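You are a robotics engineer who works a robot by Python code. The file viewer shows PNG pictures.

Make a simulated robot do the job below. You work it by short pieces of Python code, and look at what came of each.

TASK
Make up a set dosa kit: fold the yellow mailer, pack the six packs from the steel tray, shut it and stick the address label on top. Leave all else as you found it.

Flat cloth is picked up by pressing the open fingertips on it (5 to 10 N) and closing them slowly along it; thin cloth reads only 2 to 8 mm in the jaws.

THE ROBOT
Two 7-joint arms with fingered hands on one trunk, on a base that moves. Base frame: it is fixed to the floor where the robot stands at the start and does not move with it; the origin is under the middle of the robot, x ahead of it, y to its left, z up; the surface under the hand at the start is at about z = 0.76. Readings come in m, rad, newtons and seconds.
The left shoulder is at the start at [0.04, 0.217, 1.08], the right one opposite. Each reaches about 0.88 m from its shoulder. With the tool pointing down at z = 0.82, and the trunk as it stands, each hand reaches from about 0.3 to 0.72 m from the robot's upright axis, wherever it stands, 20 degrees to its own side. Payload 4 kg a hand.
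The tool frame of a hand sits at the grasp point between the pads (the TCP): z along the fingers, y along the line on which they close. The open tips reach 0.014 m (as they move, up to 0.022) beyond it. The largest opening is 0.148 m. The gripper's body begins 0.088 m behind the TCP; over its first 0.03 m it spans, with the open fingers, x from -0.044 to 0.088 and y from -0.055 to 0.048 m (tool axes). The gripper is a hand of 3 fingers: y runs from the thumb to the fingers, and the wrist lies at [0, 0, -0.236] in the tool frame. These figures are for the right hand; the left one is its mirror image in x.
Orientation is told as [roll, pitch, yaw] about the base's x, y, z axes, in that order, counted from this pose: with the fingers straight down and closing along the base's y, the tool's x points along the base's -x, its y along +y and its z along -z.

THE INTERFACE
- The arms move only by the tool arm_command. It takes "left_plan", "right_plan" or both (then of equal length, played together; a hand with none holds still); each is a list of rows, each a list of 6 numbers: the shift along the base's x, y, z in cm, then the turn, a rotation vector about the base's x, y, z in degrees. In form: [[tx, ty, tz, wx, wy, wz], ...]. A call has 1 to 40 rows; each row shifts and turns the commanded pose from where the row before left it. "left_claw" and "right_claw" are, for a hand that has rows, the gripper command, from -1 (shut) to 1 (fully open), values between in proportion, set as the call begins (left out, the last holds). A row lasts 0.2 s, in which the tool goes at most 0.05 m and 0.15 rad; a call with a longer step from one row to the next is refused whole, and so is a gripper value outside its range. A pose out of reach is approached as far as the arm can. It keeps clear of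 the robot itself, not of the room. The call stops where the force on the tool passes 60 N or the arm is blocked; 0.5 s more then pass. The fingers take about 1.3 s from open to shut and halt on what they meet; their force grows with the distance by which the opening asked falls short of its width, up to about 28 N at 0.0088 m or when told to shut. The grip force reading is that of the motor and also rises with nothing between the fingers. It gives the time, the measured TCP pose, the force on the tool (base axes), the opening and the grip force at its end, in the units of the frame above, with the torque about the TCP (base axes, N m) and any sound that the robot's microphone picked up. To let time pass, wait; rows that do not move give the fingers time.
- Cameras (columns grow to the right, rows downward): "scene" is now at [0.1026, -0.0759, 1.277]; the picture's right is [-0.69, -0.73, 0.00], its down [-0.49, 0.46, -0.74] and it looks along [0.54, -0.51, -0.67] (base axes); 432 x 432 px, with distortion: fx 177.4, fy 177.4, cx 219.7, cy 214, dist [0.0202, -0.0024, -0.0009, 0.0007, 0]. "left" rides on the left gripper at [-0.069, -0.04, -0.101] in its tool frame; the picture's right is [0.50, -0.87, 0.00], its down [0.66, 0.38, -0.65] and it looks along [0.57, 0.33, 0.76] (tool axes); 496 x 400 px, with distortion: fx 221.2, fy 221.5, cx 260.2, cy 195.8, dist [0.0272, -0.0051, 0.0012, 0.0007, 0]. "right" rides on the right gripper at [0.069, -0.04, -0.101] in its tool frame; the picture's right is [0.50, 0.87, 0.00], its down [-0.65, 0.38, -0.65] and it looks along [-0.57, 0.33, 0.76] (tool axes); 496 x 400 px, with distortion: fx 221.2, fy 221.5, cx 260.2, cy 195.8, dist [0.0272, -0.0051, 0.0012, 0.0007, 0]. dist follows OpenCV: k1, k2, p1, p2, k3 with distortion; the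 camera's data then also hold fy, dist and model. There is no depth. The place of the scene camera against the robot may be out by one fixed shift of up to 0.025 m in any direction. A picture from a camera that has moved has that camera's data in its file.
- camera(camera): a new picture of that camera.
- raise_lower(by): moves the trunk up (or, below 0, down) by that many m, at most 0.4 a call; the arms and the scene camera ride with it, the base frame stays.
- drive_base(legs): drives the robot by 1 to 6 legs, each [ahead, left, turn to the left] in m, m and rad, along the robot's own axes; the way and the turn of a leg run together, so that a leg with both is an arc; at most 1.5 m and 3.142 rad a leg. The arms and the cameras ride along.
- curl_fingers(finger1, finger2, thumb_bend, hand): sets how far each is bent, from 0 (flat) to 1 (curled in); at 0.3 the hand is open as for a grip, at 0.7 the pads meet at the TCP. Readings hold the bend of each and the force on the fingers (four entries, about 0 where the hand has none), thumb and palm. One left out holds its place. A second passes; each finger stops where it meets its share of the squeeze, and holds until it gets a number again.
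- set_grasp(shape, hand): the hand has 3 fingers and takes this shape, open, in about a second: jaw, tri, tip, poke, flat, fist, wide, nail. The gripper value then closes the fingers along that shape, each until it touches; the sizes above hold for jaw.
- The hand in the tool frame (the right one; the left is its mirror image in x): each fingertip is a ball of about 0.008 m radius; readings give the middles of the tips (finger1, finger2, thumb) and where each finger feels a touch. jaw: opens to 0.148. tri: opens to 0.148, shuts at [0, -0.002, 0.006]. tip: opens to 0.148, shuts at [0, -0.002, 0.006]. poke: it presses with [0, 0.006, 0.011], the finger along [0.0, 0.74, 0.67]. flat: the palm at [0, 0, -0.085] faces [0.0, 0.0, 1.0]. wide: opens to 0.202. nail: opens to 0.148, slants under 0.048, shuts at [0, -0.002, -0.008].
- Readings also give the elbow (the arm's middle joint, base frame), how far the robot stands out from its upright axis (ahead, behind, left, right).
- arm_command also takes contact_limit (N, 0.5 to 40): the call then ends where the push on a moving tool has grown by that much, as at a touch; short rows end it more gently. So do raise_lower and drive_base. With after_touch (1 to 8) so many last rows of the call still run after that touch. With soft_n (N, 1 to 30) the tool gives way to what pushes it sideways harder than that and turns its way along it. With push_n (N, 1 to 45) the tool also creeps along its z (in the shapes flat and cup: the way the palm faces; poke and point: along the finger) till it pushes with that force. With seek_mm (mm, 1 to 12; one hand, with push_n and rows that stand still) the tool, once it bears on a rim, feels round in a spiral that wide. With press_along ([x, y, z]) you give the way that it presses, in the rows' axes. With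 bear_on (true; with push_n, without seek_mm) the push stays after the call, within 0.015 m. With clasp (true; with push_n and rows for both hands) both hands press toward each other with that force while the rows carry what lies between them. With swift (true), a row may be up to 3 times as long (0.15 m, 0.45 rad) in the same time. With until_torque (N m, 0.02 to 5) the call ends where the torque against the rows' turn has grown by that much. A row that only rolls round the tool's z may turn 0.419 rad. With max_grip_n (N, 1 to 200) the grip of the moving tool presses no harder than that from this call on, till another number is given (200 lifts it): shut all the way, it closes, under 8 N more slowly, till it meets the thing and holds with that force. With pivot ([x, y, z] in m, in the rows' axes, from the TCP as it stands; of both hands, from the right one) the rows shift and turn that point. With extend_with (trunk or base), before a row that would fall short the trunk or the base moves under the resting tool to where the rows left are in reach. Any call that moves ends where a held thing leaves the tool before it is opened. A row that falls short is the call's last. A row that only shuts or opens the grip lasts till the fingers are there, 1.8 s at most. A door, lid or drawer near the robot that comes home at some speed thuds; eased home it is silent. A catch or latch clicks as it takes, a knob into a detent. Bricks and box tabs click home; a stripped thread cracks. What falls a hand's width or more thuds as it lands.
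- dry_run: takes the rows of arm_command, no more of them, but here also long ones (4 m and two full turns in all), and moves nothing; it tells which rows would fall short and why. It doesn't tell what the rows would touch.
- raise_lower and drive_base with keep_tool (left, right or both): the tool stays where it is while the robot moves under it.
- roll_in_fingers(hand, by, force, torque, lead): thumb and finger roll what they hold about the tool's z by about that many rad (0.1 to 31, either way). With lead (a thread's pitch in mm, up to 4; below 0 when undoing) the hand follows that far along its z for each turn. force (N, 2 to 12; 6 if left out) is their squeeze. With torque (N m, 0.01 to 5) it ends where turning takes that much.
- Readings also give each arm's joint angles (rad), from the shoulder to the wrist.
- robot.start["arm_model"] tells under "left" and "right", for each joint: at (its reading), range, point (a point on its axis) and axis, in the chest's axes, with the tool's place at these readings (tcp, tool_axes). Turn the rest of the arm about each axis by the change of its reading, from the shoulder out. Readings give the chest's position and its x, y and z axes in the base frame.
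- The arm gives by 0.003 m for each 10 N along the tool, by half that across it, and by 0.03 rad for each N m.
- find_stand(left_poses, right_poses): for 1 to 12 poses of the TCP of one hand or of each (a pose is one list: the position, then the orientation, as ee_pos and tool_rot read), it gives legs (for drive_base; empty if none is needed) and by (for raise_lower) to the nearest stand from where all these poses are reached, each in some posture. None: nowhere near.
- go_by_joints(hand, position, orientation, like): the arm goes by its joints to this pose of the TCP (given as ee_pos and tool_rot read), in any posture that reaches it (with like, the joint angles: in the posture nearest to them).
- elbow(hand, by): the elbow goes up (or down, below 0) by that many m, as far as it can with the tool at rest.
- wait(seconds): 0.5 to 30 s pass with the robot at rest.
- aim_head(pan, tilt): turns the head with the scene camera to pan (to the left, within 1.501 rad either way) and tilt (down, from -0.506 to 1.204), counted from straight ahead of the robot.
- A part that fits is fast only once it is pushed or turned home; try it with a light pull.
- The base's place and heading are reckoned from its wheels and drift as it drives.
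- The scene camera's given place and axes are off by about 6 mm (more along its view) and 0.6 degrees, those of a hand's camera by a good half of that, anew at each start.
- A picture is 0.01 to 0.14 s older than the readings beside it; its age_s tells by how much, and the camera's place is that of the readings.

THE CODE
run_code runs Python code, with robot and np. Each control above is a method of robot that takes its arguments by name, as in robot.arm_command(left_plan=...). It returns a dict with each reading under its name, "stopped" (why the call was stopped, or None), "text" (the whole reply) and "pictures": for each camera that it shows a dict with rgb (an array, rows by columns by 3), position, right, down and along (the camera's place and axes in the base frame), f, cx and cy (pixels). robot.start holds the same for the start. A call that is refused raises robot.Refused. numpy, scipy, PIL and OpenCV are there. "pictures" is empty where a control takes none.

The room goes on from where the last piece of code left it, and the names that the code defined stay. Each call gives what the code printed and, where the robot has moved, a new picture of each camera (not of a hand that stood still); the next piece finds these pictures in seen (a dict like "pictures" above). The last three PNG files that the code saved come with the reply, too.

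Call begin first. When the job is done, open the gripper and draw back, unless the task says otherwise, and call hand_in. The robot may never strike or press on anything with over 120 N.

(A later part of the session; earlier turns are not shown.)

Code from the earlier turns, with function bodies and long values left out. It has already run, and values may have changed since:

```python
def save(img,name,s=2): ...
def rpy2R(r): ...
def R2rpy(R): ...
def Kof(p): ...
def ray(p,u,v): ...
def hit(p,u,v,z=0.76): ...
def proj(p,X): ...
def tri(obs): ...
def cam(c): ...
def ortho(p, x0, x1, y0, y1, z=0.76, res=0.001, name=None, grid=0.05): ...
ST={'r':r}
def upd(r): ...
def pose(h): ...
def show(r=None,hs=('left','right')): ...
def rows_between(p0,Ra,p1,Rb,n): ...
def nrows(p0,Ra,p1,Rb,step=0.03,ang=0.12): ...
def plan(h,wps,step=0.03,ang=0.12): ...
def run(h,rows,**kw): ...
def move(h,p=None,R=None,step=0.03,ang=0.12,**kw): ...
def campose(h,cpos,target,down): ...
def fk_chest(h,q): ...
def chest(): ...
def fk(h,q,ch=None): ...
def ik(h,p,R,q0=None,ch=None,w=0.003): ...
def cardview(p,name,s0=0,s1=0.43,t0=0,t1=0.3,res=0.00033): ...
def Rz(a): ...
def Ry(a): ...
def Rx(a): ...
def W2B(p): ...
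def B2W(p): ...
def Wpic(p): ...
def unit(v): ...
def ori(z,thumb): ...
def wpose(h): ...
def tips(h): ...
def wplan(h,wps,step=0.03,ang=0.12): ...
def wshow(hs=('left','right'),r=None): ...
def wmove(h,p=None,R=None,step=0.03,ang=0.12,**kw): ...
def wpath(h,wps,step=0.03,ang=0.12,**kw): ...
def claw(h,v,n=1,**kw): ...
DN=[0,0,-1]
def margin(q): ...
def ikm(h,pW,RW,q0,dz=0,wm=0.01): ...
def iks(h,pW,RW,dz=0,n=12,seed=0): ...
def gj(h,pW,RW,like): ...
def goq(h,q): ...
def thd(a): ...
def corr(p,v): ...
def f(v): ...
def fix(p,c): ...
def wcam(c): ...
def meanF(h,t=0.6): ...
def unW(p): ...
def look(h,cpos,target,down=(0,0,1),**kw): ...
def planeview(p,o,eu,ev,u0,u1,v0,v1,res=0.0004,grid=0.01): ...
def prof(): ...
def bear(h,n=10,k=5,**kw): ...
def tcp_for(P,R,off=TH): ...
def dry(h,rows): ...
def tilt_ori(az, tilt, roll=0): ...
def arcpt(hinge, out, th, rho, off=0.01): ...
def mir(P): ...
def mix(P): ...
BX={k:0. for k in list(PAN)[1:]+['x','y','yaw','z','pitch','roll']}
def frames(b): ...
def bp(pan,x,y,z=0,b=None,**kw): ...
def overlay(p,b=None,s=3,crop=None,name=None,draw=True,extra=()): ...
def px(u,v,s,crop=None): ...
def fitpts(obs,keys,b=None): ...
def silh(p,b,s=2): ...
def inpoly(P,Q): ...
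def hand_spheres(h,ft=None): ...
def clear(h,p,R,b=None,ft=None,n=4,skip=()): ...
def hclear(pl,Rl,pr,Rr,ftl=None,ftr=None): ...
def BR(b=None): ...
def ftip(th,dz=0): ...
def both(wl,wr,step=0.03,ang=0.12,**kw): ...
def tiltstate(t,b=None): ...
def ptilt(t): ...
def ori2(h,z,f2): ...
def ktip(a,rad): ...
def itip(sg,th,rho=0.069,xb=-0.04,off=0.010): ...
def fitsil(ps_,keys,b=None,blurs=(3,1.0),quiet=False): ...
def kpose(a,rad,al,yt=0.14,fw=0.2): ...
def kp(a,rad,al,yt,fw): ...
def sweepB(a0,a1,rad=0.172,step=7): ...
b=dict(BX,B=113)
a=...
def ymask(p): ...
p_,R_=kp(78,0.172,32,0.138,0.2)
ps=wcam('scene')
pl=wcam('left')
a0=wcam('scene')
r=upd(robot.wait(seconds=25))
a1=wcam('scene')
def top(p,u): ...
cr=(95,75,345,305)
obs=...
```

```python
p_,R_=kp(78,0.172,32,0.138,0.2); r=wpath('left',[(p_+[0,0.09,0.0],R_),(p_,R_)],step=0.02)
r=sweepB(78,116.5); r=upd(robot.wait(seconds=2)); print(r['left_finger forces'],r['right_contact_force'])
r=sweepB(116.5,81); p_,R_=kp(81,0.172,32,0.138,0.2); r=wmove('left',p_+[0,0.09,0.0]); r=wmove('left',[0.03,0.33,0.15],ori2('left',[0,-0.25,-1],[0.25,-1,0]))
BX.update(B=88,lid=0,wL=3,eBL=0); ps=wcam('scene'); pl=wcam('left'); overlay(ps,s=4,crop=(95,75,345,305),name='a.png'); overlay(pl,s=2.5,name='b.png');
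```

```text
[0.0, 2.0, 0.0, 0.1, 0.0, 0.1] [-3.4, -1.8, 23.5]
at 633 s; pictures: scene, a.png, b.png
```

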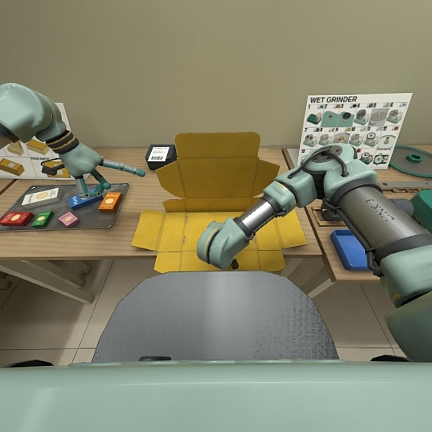

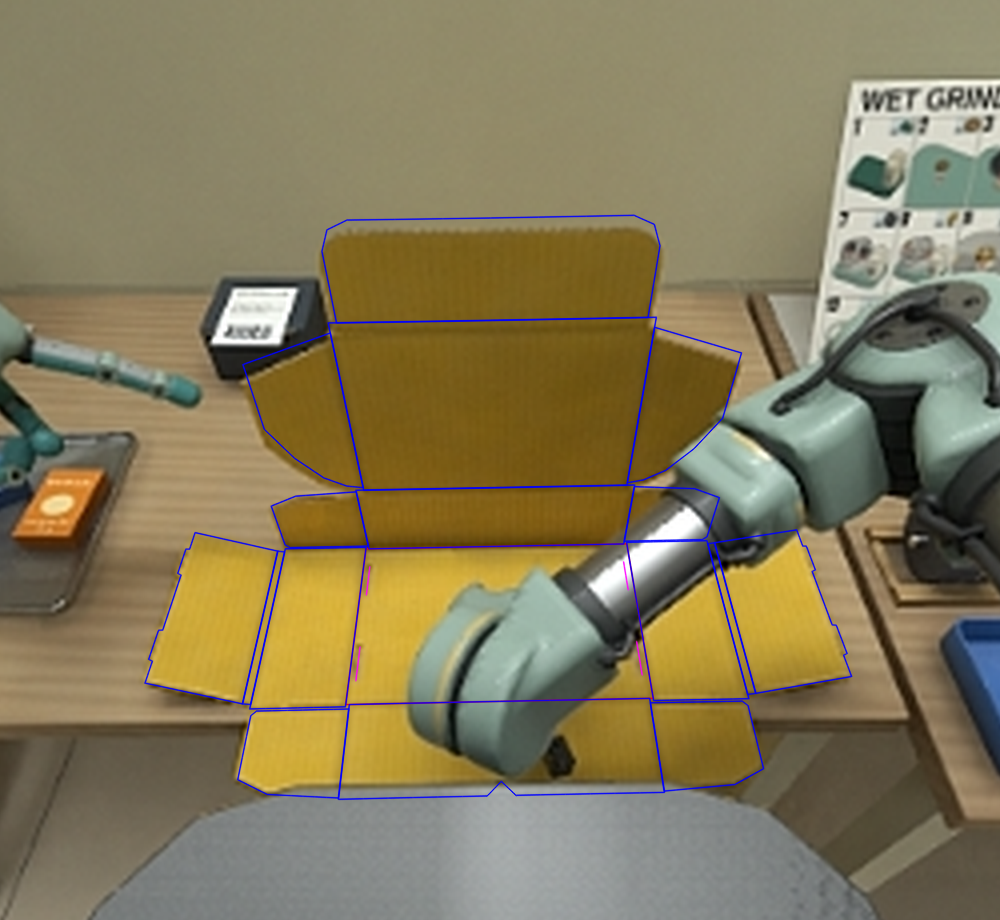

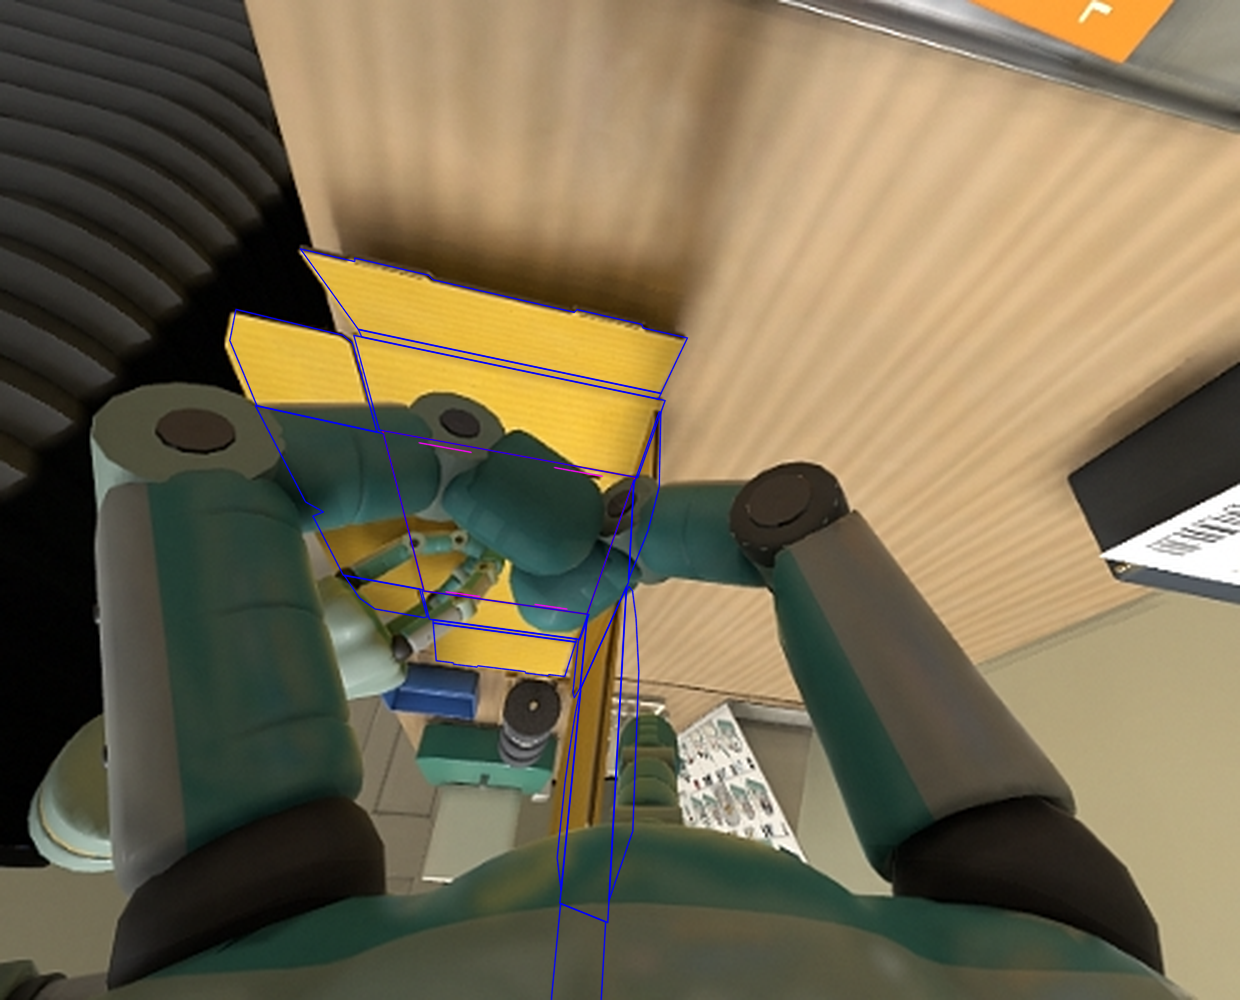

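```python
BX.update(B=90,lid=2,wL=14); fitsil([ps,pl],['B','lid','wL'],blurs=(1.0,))
r=wmove('right',wpose('right')[0]+[-0.005,0,0.02],step=0.006); r=wpath('right',[([-0.07,-0.1,0.09],None),([-0.14,-0.2,0.11],tilt_ori(60,10))])
r=upd(robot.set_grasp(hand='right',shape='poke')); r=upd(robot.set_grasp(hand='left',shape='jaw')); r=claw('left',-0.4,6); print(r['left_fingertips'])
r=wmove('left',[-0.07,0.3,0.12],ori(DN,thd(30)))
r=upd(robot.raise_lower(by=0.07)); wshow()
Rhl=ori([0.05,-0.1,-1],thd(0)); Phl=bp('base',0.0,0.045,0.017)
Rf=tilt_ori(20,20)
def Ftip(th,rho=0.069,off=0.010,yb=-0.075): return np.array([BX['x'],BX['y'],0])+BR()@arcpt([-0.084,yb,0.001],[-1,0,0],th,rho,off)
for th in (0,60,90,118):
    b=dict(BX,F=th); print(th,clear('left',Phl,Rhl,b,skip=('base',)),'|',clear('right',tcp_for(Ftip(th),Rf),Rf,b),hclear(Phl,Rhl,tcp_for(Ftip(th),Rf),Rf))
rowsR=wplan('right',[(tcp_for(Ftip(0,0.098,-0.04),Rf),tilt_ori(30,10)),(tcp_for(Ftip(0,0.096,0.016),Rf),Rf),(tcp_for(Ftip(0,0.072,0.016),Rf),Rf)]+[(tcp_for(Ftip(t),Rf),Rf) for t in range(10,121,15)]); dry('right',rowsR)
```

```text
{'B': 91.5, 'lid': 0.3, 'wL': 3.8} 481.6
[[-0.0263, 0.0154, 0.0061], [0.0262, 0.015, 0.0064], [0.0006, -0.0302, 0.0062]]
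left W [-70.8 300.1 189.7] z [-0.  0. -1.] th [ 0.87  0.5  -0.  ] F [-0.3  0.1 -0.3] w 0.0446 ff [0.0, 0.0, 0.1, 0.0, 0.1] q [1.4, 1.06, -1.35, 2.09, 2.22, -2.06, -0.91]
right W [-67.6 -98.  158. ] z [ 0.64 -0.   -0.77] th [-0. -1.  0.] F [ 0.1 -0.1  0.6] w 0.0002 ff [0.0, 0.0, 0.1, 0.1, 0.0] q [1.65, 0.35, -2.09, 2.52, 1.37, -2.09, 1.43]
0 f1T-table:1 cam-wL:13 thp-B:15 cam-lid:17 | thm-F:-5 thT-F:2 f1T-F:18 f2T-F:19 (107, 'f2p', 'f1p')
60 f1T-table:1 cam-wL:13 thp-B:15 cam-lid:17 | thT-F:2 thm-F:5 f2T-F:16 f1T-F:19 (88, 'palm', 'f1p')
90 f1T-table:1 cam-wL:13 thp-B:15 cam-lid:17 | thT-F:2 thm-F:7 f2T-F:21 f2m-F:23 (57, 'palm', 'f1p')
118 f1T-table:1 f2p-F:7 f1p-F:8 cam-wL:13 | thT-F:1 thm-F:8 f2T-F:28 f2m-F:29 (30, 'palm', 'f1p')
22 right hand would fall short: row 13 (row 13: the arm would meet the robot's body; short by 0.016 m and 0.07 rad; another posture of the arm reaches the last pose; with extend_with the robot looks for a place from which the rows are in reach)
at 645 s; pictures: scene, right, left
```

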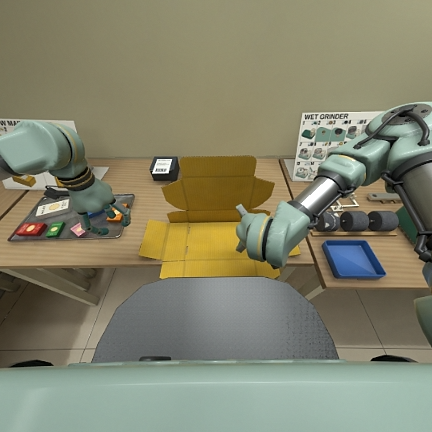

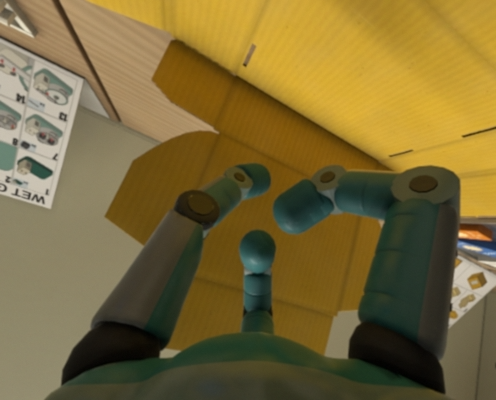

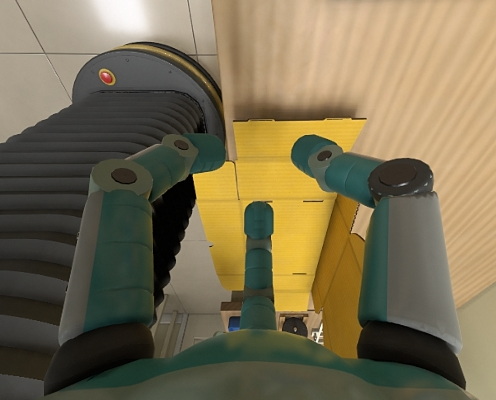

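```python
def upd(r):
    ST['r']=r
    for k in r:
        if 'out of reach' in k or 'sound' in k or 'short' in k or 'heard' in k or 'microphone' in k: print('  !!',k,':',r[k])
    if r.get('stopped'): print('  !! STOP',r['stopped'][:110])
    return r
r=wmove('right',[-0.08,-0.13,0.14],tilt_ori(60,8)); wshow(['right'])
R1=tilt_ori(25,10); Rf=tilt_ori(20,18)
wpR=[(tcp_for(Ftip(0,0.098,-0.04),R1),R1),(tcp_for(Ftip(0,0.094,0.017),R1),R1),(tcp_for(Ftip(0,0.074,0.017),Rf),Rf)]
dry('right',wplan('right',wpR+[(tcp_for(Ftip(t),Rf),Rf) for t in range(10,121,15)]))
rowsL=wplan('left',[([-0.05,0.12,0.14],Rhl),(Phl+[-0.015,0,0.07],Rhl),(Phl+[0,0,0.003],Rhl)]); dry('left',rowsL)
```

```text
right W [ -80.6 -129.9  140.7] z [ 0.07  0.12 -0.99] th [-0.49 -0.86 -0.14] F [ 0.3 -0.4 -0.2] w 0.0002 ff [0.0, 0.1, 0.0, 0.0, 0.0] q [1.6, 0.7, -1.81, 2.22, 1.81, -1.49, 0.94]
   right joints allow a turn about the tool's z of : [2.094, -4.014]
18 every row is in reach
14 every row is in reach
at 648 s; pictures: scene, right
```

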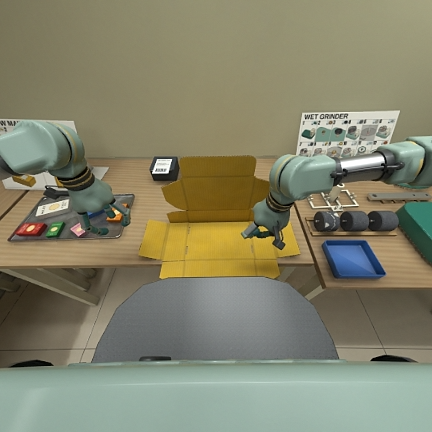

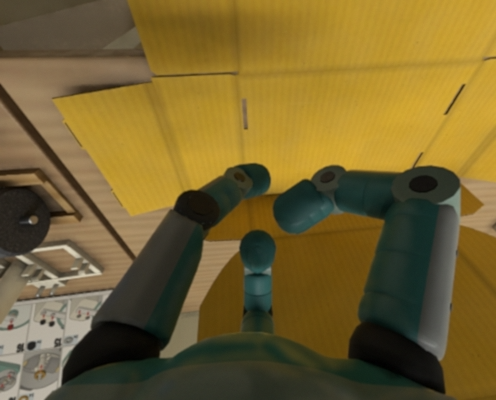

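```python
r=wpath('right',wpR[:2],step=0.02); wshow(['right'])
Phl=bp('base',-0.003,0.04,0.017)
r=wpath('left',[([-0.06,0.12,0.14],Rhl),(Phl+[-0.015,0,0.07],Rhl),(Phl+[0,0,0.003],Rhl)],step=0.02); r=bear('left',26,k=7,press_along=[0,0,-1]); wshow(['left'])
r=wpath('right',wpR[2:],step=0.006,contact_limit=6)
def sweepF(a0,a1,step=8):
    n=int(np.ceil(abs(a1-a0)/step)); return wpath('right',[(tcp_for(Ftip(t),Rf),Rf) for t in np.linspace(a0,a1,n+1)[1:]],step=0.012)
for a0,a1 in ((-4,30),(30,60),(60,90),(90,113)):
    r=sweepF(a0,a1); print(a1,meanF('right').round(2),ST['r']['right_finger forces'][4])
wshow()
b=dict(BX,F=113); overlay(wcam('scene'),b,s=5,crop=(105,135,335,305),name='a.png'); overlay(wcam('left'),b,s=2,name='b.png');
```

```text
right W [-196.5  -89.4  -12.7] z [ 0.15  0.07 -0.99] th [-0.89 -0.41 -0.17] F [ 0.2  0.1 -0.5] w 0.0002 ff [0.0, 0.0, 0.0, 0.1, 0.1] q [1.17, 0.46, -2.05, 2.34, 1.18, -1.68, 2.15]
   right joints allow a turn about the tool's z of : [0.873, -0.175]
left W [-21.2  34.8  18.3] z [ 0.05 -0.08 -1.  ] th [1.   0.   0.05] F [-5.9  3.5 30.5] w 0.0443 ff [30.7, 0.1, 0.0, 0.0, 0.1] q [1.01, 0.34, -1.35, 1.69, 1.63, -1.89, -1.28]
   left_mean force : [-3.49, 4.54, 20.74]
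   left_still pressing with : 26
   left_touch : [[-0.0242, 0.0122, 0.0145], None, None]
   right_mean force : [-0.04, -0.11, 0.01]
   left joints allow a turn about the tool's z of : [1.571, -4.189]
30 [ 0.1  -0.82 -3.02] 2.6
60 [-2.36  1.18 -3.8 ] 3.8
90 [-3.38 -0.33 -2.85] 3.4
113 [-4.14 -0.35  0.14] 3.7
left W [-21.6  31.8  19.2] z [ 0.05 -0.09 -1.  ] th [1.   0.01 0.05] F [-3.5 -0.9 25. ] w 0.0448 ff [25.6, 0.0, 0.1, 0.0, 0.1] q [1.01, 0.34, -1.34, 1.69, 1.63, -1.88, -1.28]
right W [-87.9 -84.4  72.4] z [ 0.29  0.11 -0.95] th [-0.89 -0.33 -0.31] F [-4.1 -0.7  0. ] w 0.0002 ff [0.0, 0.0, 0.0, 0.1, 3.7] q [1.38, 0.53, -1.86, 2.27, 1.35, -1.63, 2.0]
   left_mean force : [-2.73, -0.66, 25.7]
   left_still pressing with : 26
   left_touch : [[-0.0262, 0.0141, 0.0152], None, None]
   right_mean force : [-4.13, 0.48, 0.14]
   right_touch : [None, None, [-0.0056, 0.0013, 0.0143]]
at 668 s; pictures: scene, right, left, a.png, b.png
```

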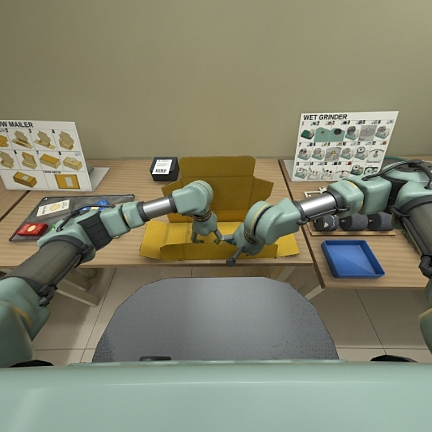

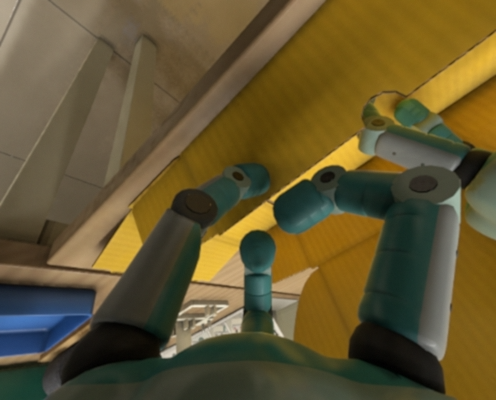

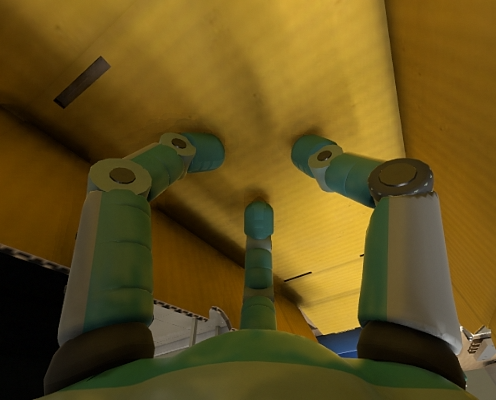

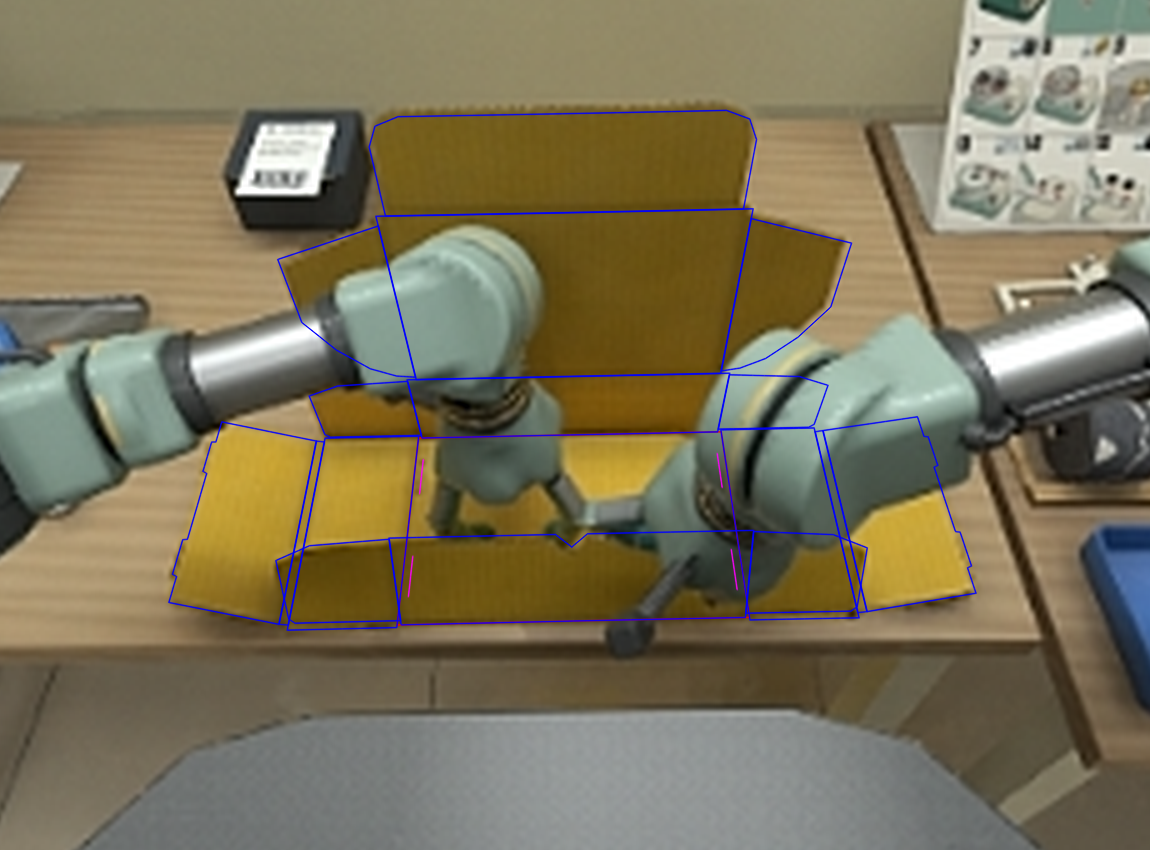

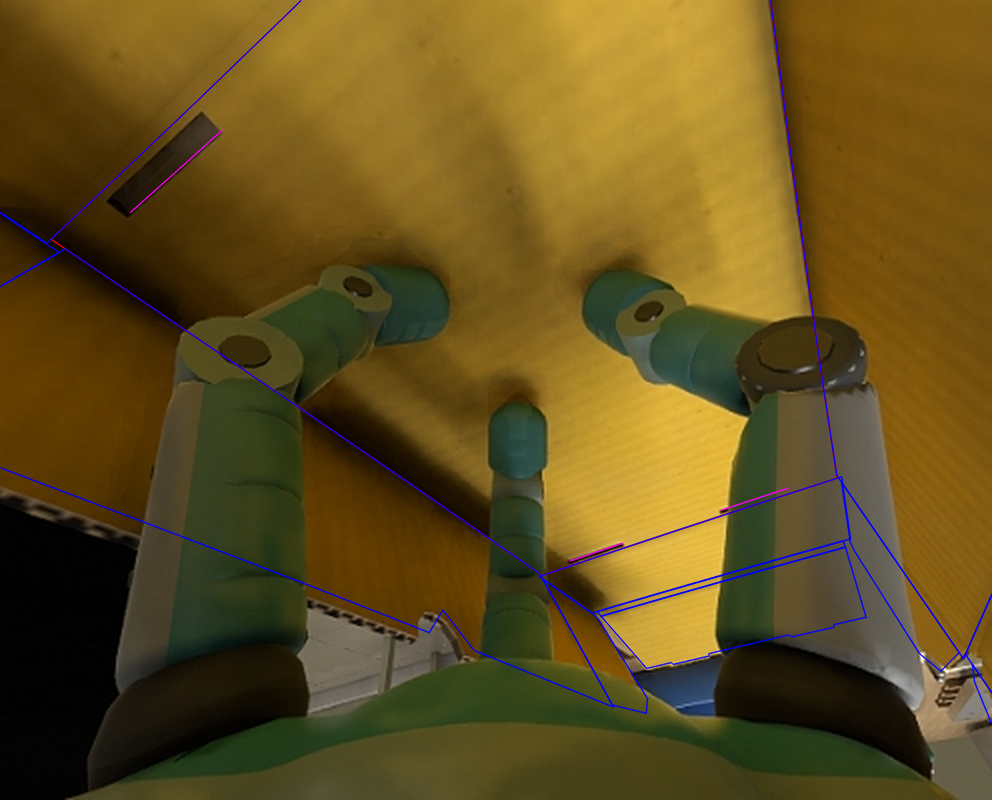

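```python
r=sweepF(113,92); a=92
while a>60:
    r=sweepF(a,a-5); a-=5; r=upd(robot.wait(seconds=0.5)); print(a,r['right_finger forces'][4])
    if r['right_finger forces'][4]<0.15: break
r=sweepF(a,a-6); a-=6
BX.update(F=a+8); ps=wcam('scene'); pl=wcam('left'); pr=wcam('right'); overlay(ps,s=5,crop=(105,135,335,305),name='a.png'); overlay(pl,s=2,name='b.png'); overlay(pr,s=2,name='c.png'); print(BX['F'])
```

```text
87 0.8
82 0.5
77 0.1
79
at 674 s; pictures: scene, right, a.png, b.png, c.png
```

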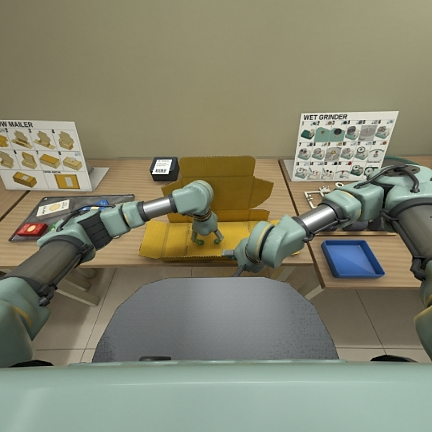

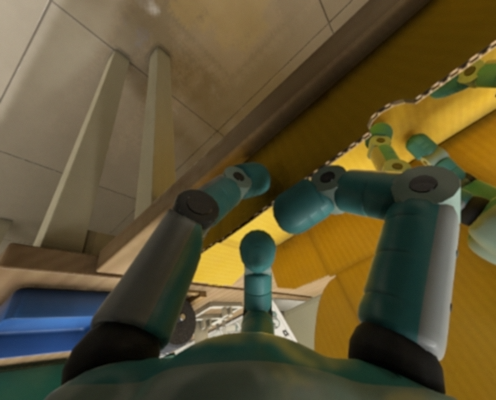

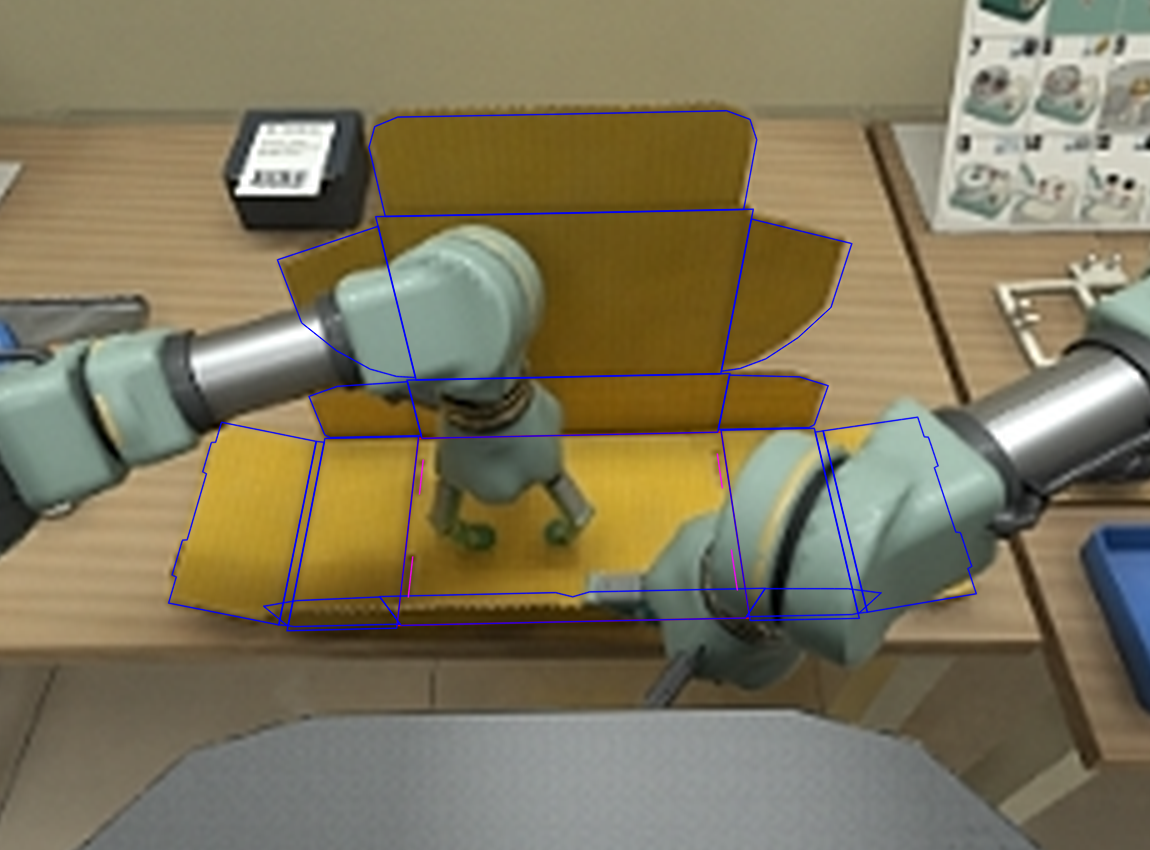

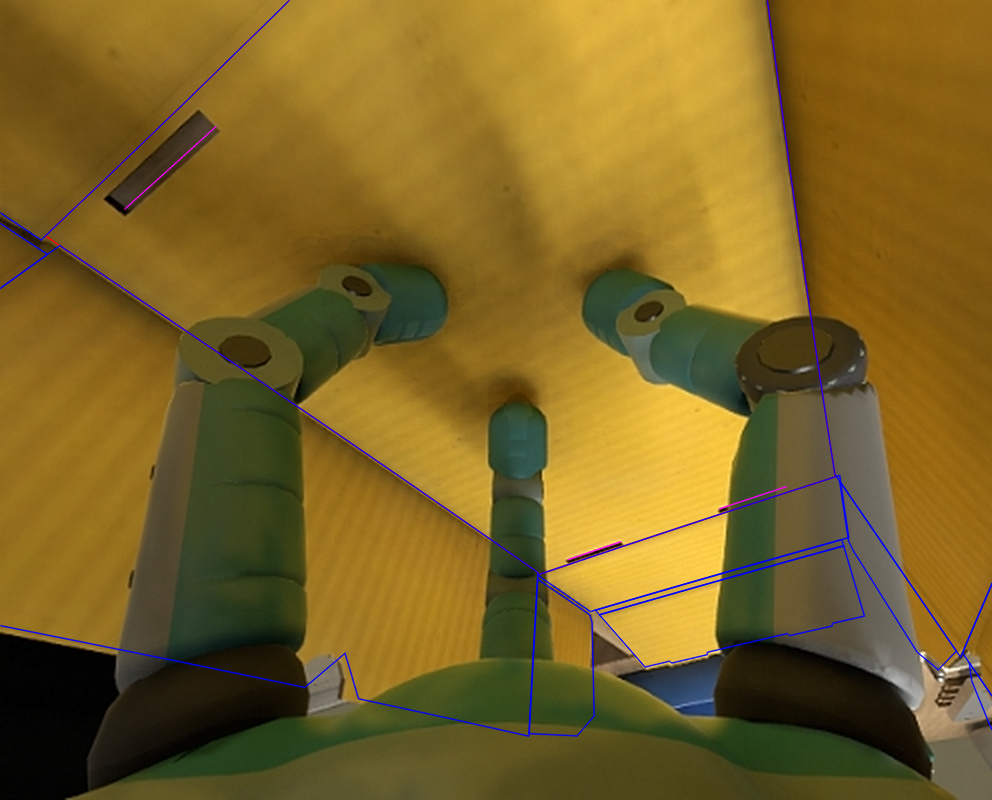

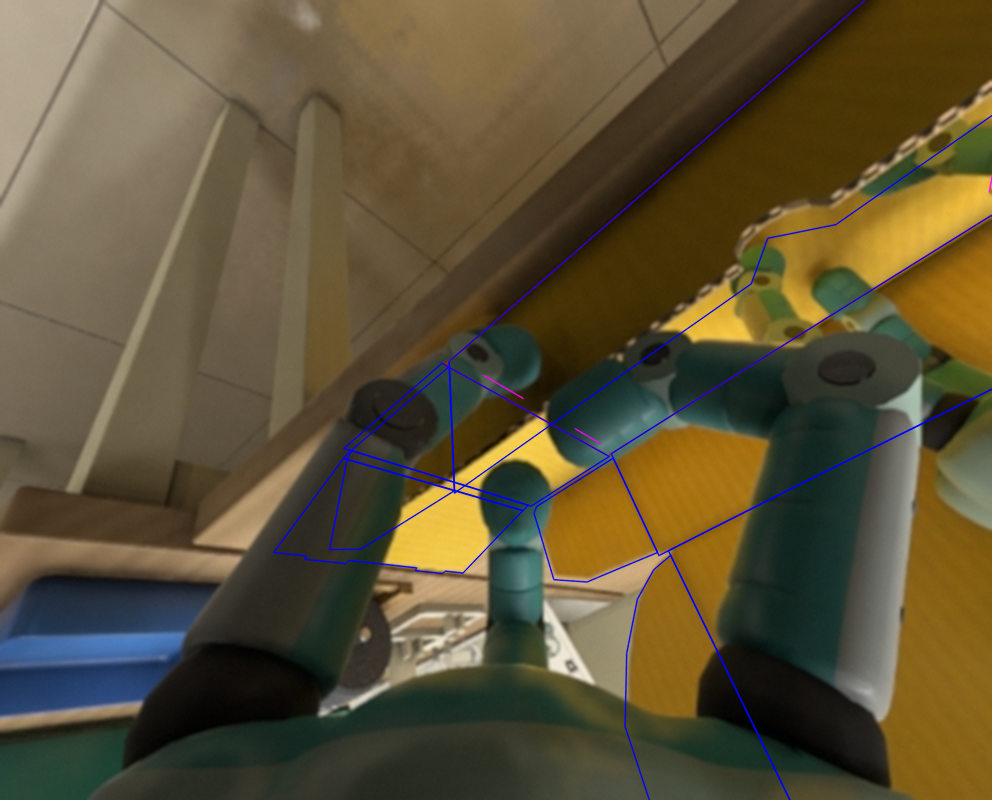

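```python
BX['F']=74
r=wmove('left',wpose('left')[0]+[0,0,0.014],step=0.005); r=claw('left',-1,4)
Rhl=ori([0.06,-0.05,-1],thd(0)); Phl=bp('base',0.012,0.035,0.017)
for th in (120,128):
    b=dict(BX,F=th); print(th,clear('left',Phl,Rhl,b,skip=('base',)),'|',clear('right',tcp_for(Ftip(th),Rf),Rf,b),hclear(Phl,Rhl,tcp_for(Ftip(th),Rf),Rf))
r=wmove('left',Phl+[0,0,0.012],Rhl);r=wmove('left',Phl+[0,0,0.002]); r=bear('left',26,k=7,press_along=[0,0,-1]); wshow(['left'])
r=sweepF(71,113); r=sweepF(113,127,5); print(meanF('right',1.5).round(2),ST['r']['right_finger forces'][4],ST['r']['left_finger forces']); wshow()
overlay(wcam('scene'),dict(BX,F=126),s=5,crop=(105,135,335,305),name='a.png')
r=sweepF(127,100); a=100
while a>60:
    r=sweepF(a,a-4); a-=4; r=upd(robot.wait(seconds=0.5)); print(a,r['right_finger forces'][4])
    if r['right_finger forces'][4]<0.15: break
r=sweepF(a,a-6); a-=6
BX.update(F=a+6); ps=wcam('scene'); pl=wcam('left'); pr=wcam('right'); overlay(ps,s=5,crop=(105,135,335,305),name='b.png'); overlay(pr,s=2,name='c.png'); print(BX['F'])
```

```text
120 cam-lid:4 cam-wL:4 f1T-table:4 wrist-T:18 | thT-F:1 thm-F:8 f2T-F:28 f2m-F:29 (26, 'palm', 'f1p')
128 cam-lid:4 cam-wL:4 f1T-table:4 f1p-F:14 | thT-F:1 thm-F:8 f2T-F:30 f2m-F:31 (19, 'palm', 'f1p')
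left W [-7.  27.7 17.1] z [ 0.06 -0.05 -1.  ] th [1.   0.   0.06] F [-5.2  4.9 25.8] w 0.0002 ff [0.0, 0.0, 0.0, 0.0, 0.1] q [1.03, 0.3, -1.36, 1.62, 1.62, -1.89, -1.29]
   left_mean force : [-2.54, 4.06, 19.16]
   left_still pressing with : 26
   right_mean force : [-0.12, 0.24, 0.21]
   left joints allow a turn about the tool's z of : [1.571, -4.189]
[-4.08 -0.28  1.1 ] 3.6 [0.0, 0.0, 0.0, 0.0, 0.1, 0.1]
left W [-6.4 27.3 17.1] z [ 0.06 -0.05 -1.  ] th [1.   0.   0.06] F [-3.   3.9 24.5] w 0.0002 ff [0.0, 0.0, 0.0, 0.0, 0.1] q [1.03, 0.3, -1.36, 1.62, 1.62, -1.89, -1.29]
right W [-70.2 -85.3  68.5] z [ 0.29  0.11 -0.95] th [-0.89 -0.33 -0.31] F [-3.8 -0.2  1.2] w 0.0002 ff [0.0, 0.0, 0.0, 0.1, 3.6] q [1.37, 0.54, -1.85, 2.21, 1.35, -1.59, 1.93]
   left_mean force : [-2.77, 4.69, 24.51]
   left_still pressing with : 26
   right_mean force : [-4.06, 0.53, 1.1]
   right_touch : [None, None, [-0.0053, 0.0006, 0.0149]]
96 0.4
92 0.0
92
at 691 s; pictures: scene, right, left, a.png, b.png, c.png
```

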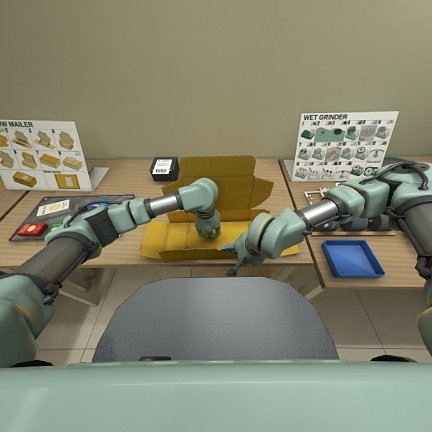

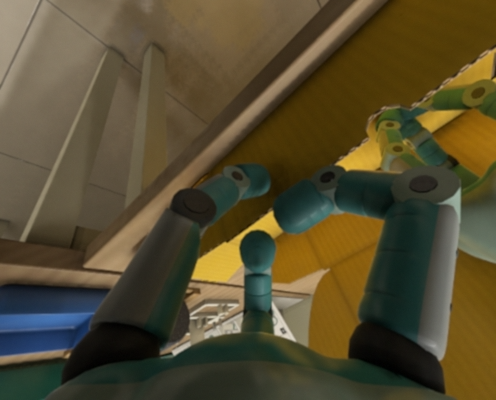

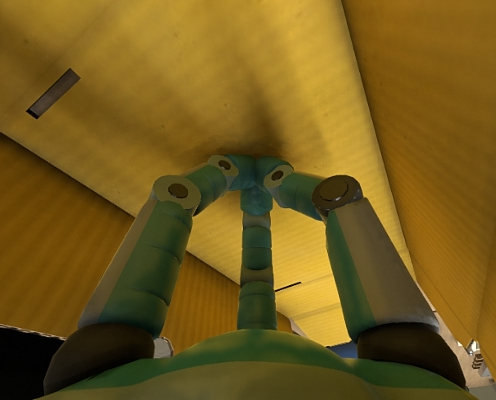

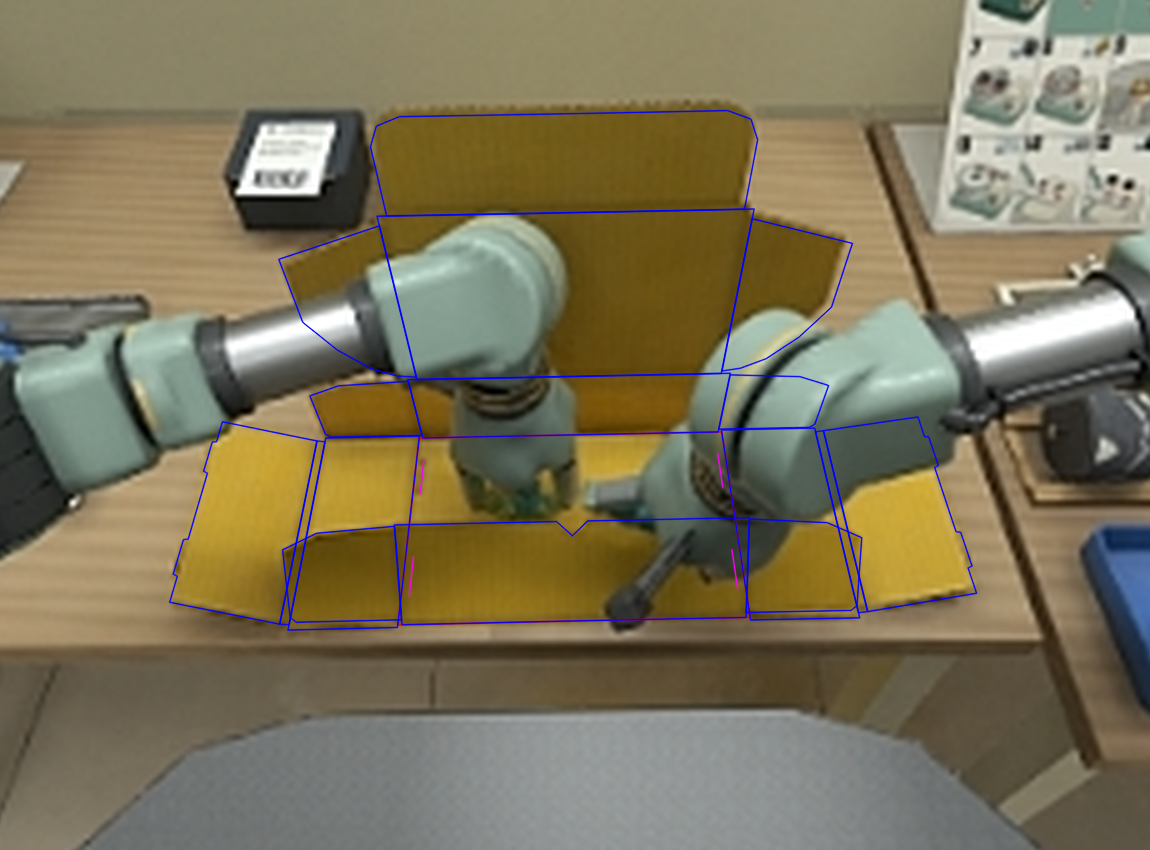

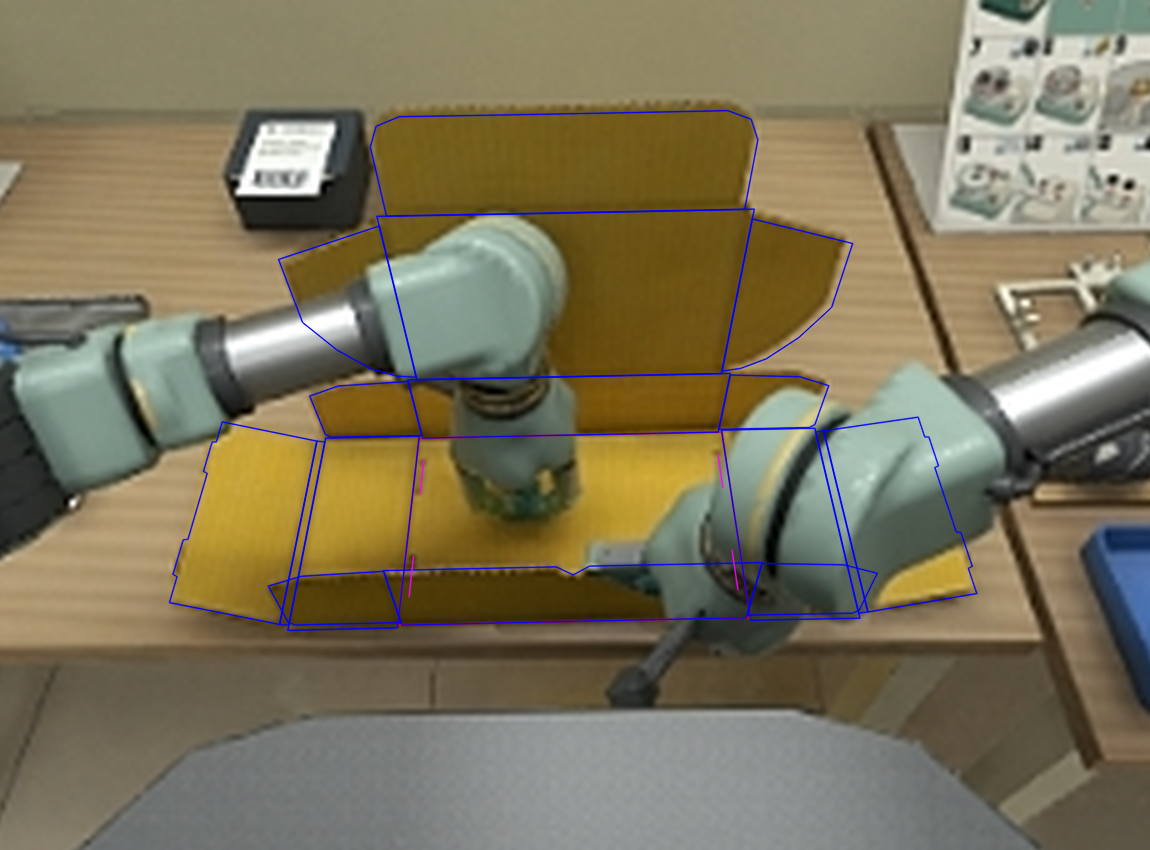

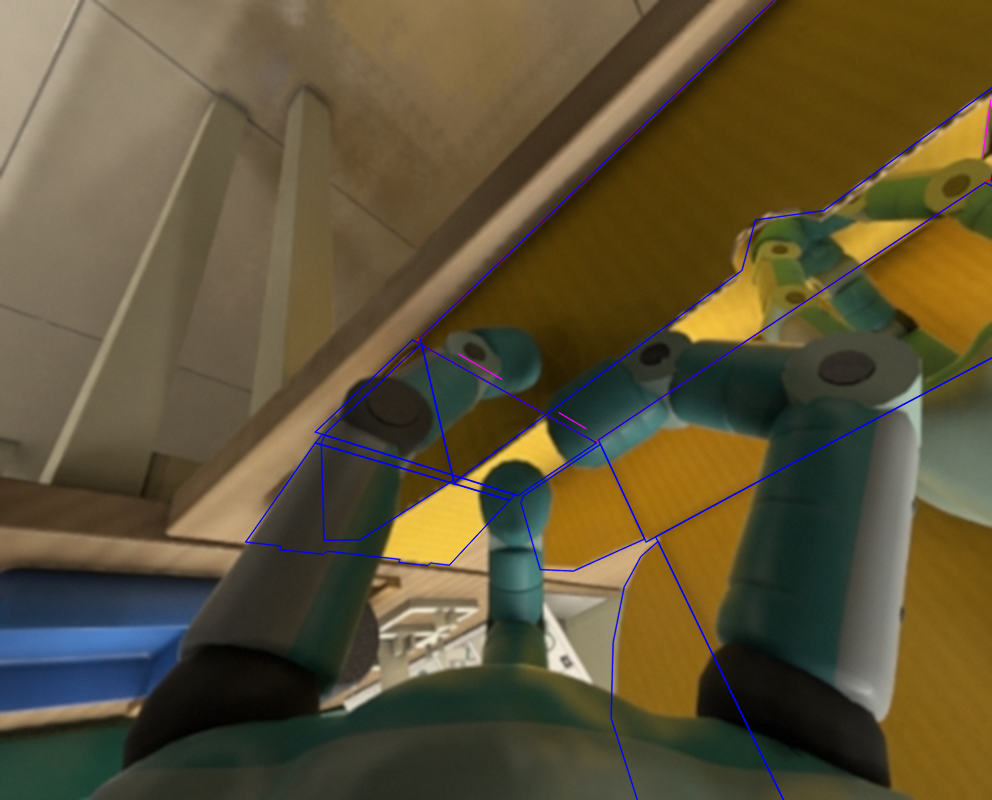

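```python
r=wmove('right',wpose('right')[0]+[-0.01,-0.02,0.05]); 
Ri=tilt_ori(150,0)
r=wpath('right',[([-0.08,-0.12,0.13],tilt_ori(90,5)),(tcp_for(Ftip(100,0.069,-0.014,-0.085)+[0,0,0.04],Ri),Ri)])
for th in (96,76): print(clear('right',tcp_for(Ftip(th,0.069,-0.0095,-0.085),Ri),Ri,dict(BX,F=th)),hclear(*wpose('left'),tcp_for(Ftip(th,0.069,-0.0095,-0.085),Ri),Ri))
def unF(th): return tcp_for(Ftip(th,0.067,-0.0095,-0.085),Ri)
r=wmove('right',unF(98),step=0.01)
for th in (90,85,80,77):
    r=wmove('right',unF(th),step=0.004); r=upd(robot.wait(seconds=0.5)); print(th,r['right_finger forces'])
r=wmove('right',unF(98),step=0.006)
pr=wcam('right'); ps=wcam('scene'); BX['F']=89; overlay(ps,s=5,crop=(105,135,335,305),name='a.png'); overlay(pr,s=2,name='b.png');
```

```text
thT-F:2 thm-F:4 f1T-F:18 f2T-F:20 (29, 'palm', 'f2p')
thT-F:2 thm-F:6 f1T-F:21 f1m-F:24 (49, 'wrist', 'wrist')
90 [0.0, 0.1, 0.1, 0.0, 0.0, 0.0]
85 [0.1, 0.0, 0.0, 0.0, 0.3, 0.1]
80 [0.0, 0.1, 0.0, 0.1, 0.5, 0.0]
77 [0.0, 0.0, 0.0, 0.0, 0.8, 0.0]
at 705 s; pictures: scene, right, a.png, b.png
```

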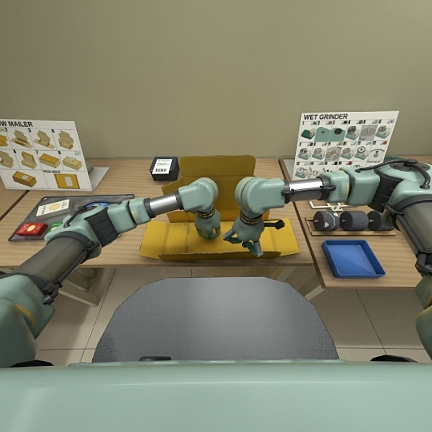

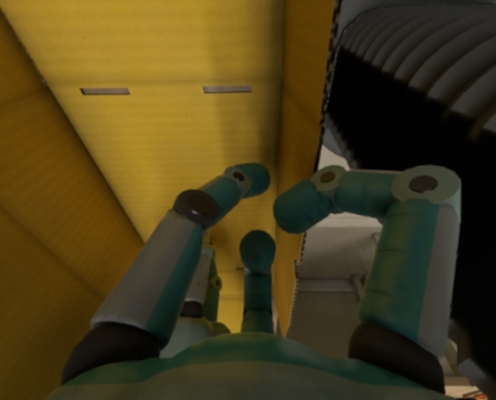

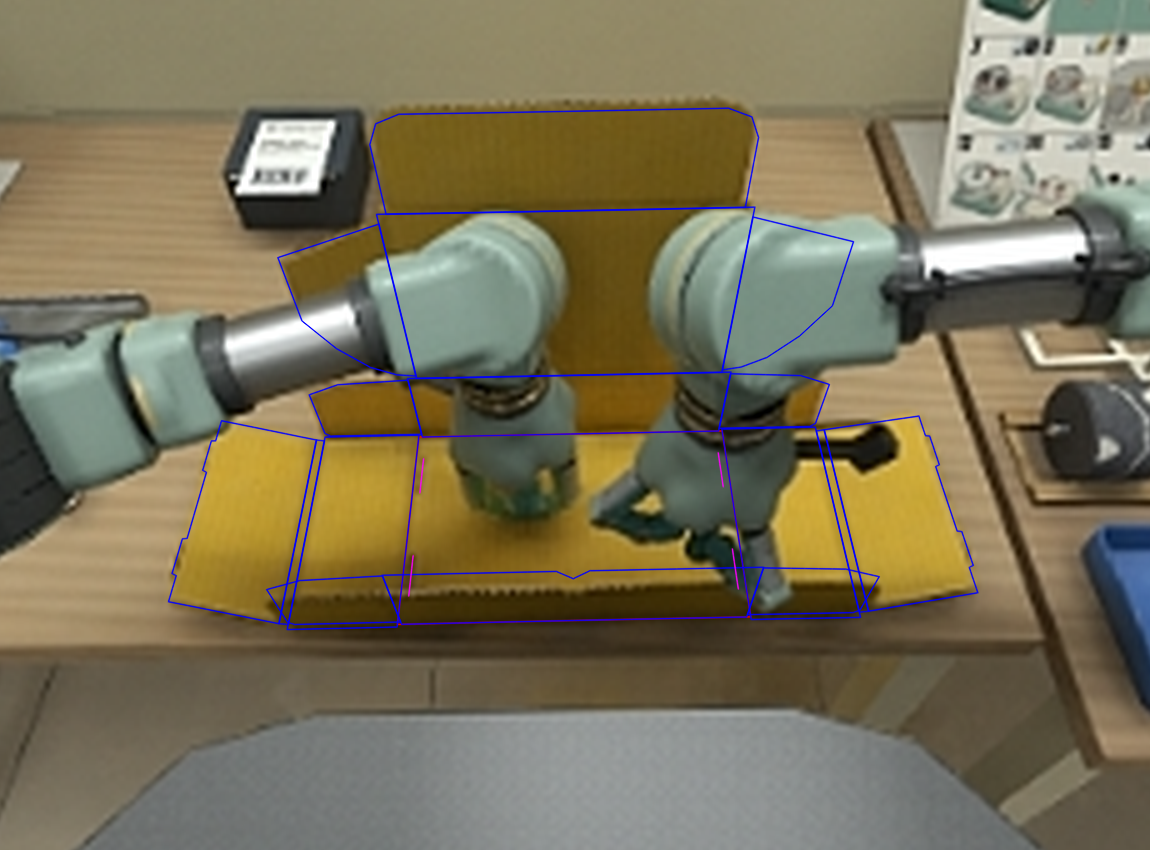

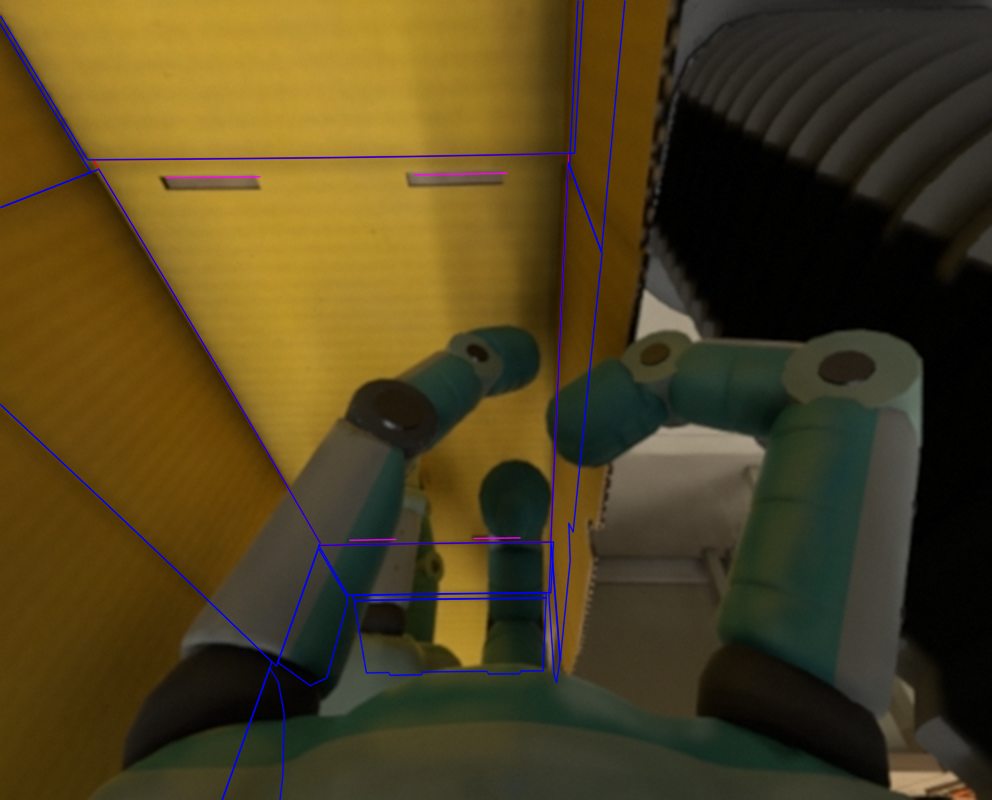

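```python
def measF(pr,uv,key='F',pan='F',xy=(-0.162,None),rng=np.arange(70,100,0.5),ys=np.linspace(-0.12,0.12,200)):
    best=[]
    for a in rng:
        T=frames(dict(BX,**{key:a}))[pan]; P=np.c_[np.full(len(ys),xy[0]),ys,np.zeros(len(ys))]@T[0].T+T[1]
        best.append((np.linalg.norm(proj(pr,P)-uv,axis=1).min(),a))
    return min(best)
print(measF(pr,px(643,250,2)),measF(ps,px(480,593,5,(105,135))))
r=wmove('right',wpose('right')[0]+[0,0,0.045]); r=wpath('right',[([-0.11,-0.11,0.12],tilt_ori(85,8)),(tcp_for(Ftip(72)+[0,0,0.045],Rf),Rf),(tcp_for(Ftip(72),Rf),Rf)],step=0.02)
r=sweepF(72,122,6); print(meanF('right',1.5).round(2),ST['r']['right_finger forces'][4])
r=sweepF(122,80)
BX['F']=87; pr=wcam('right'); ps=wcam('scene'); overlay(ps,s=5,crop=(105,135,335,305),name='a.png'); overlay(pr,s=2,name='b.png');
```

```text
(np.float64(10.534461517998647), np.float64(81.0)) (np.float64(0.17528564685676035), np.float64(78.5))
[-2.89 -0.34  0.59] 2.8
at 717 s; pictures: scene, right, a.png, b.png
```

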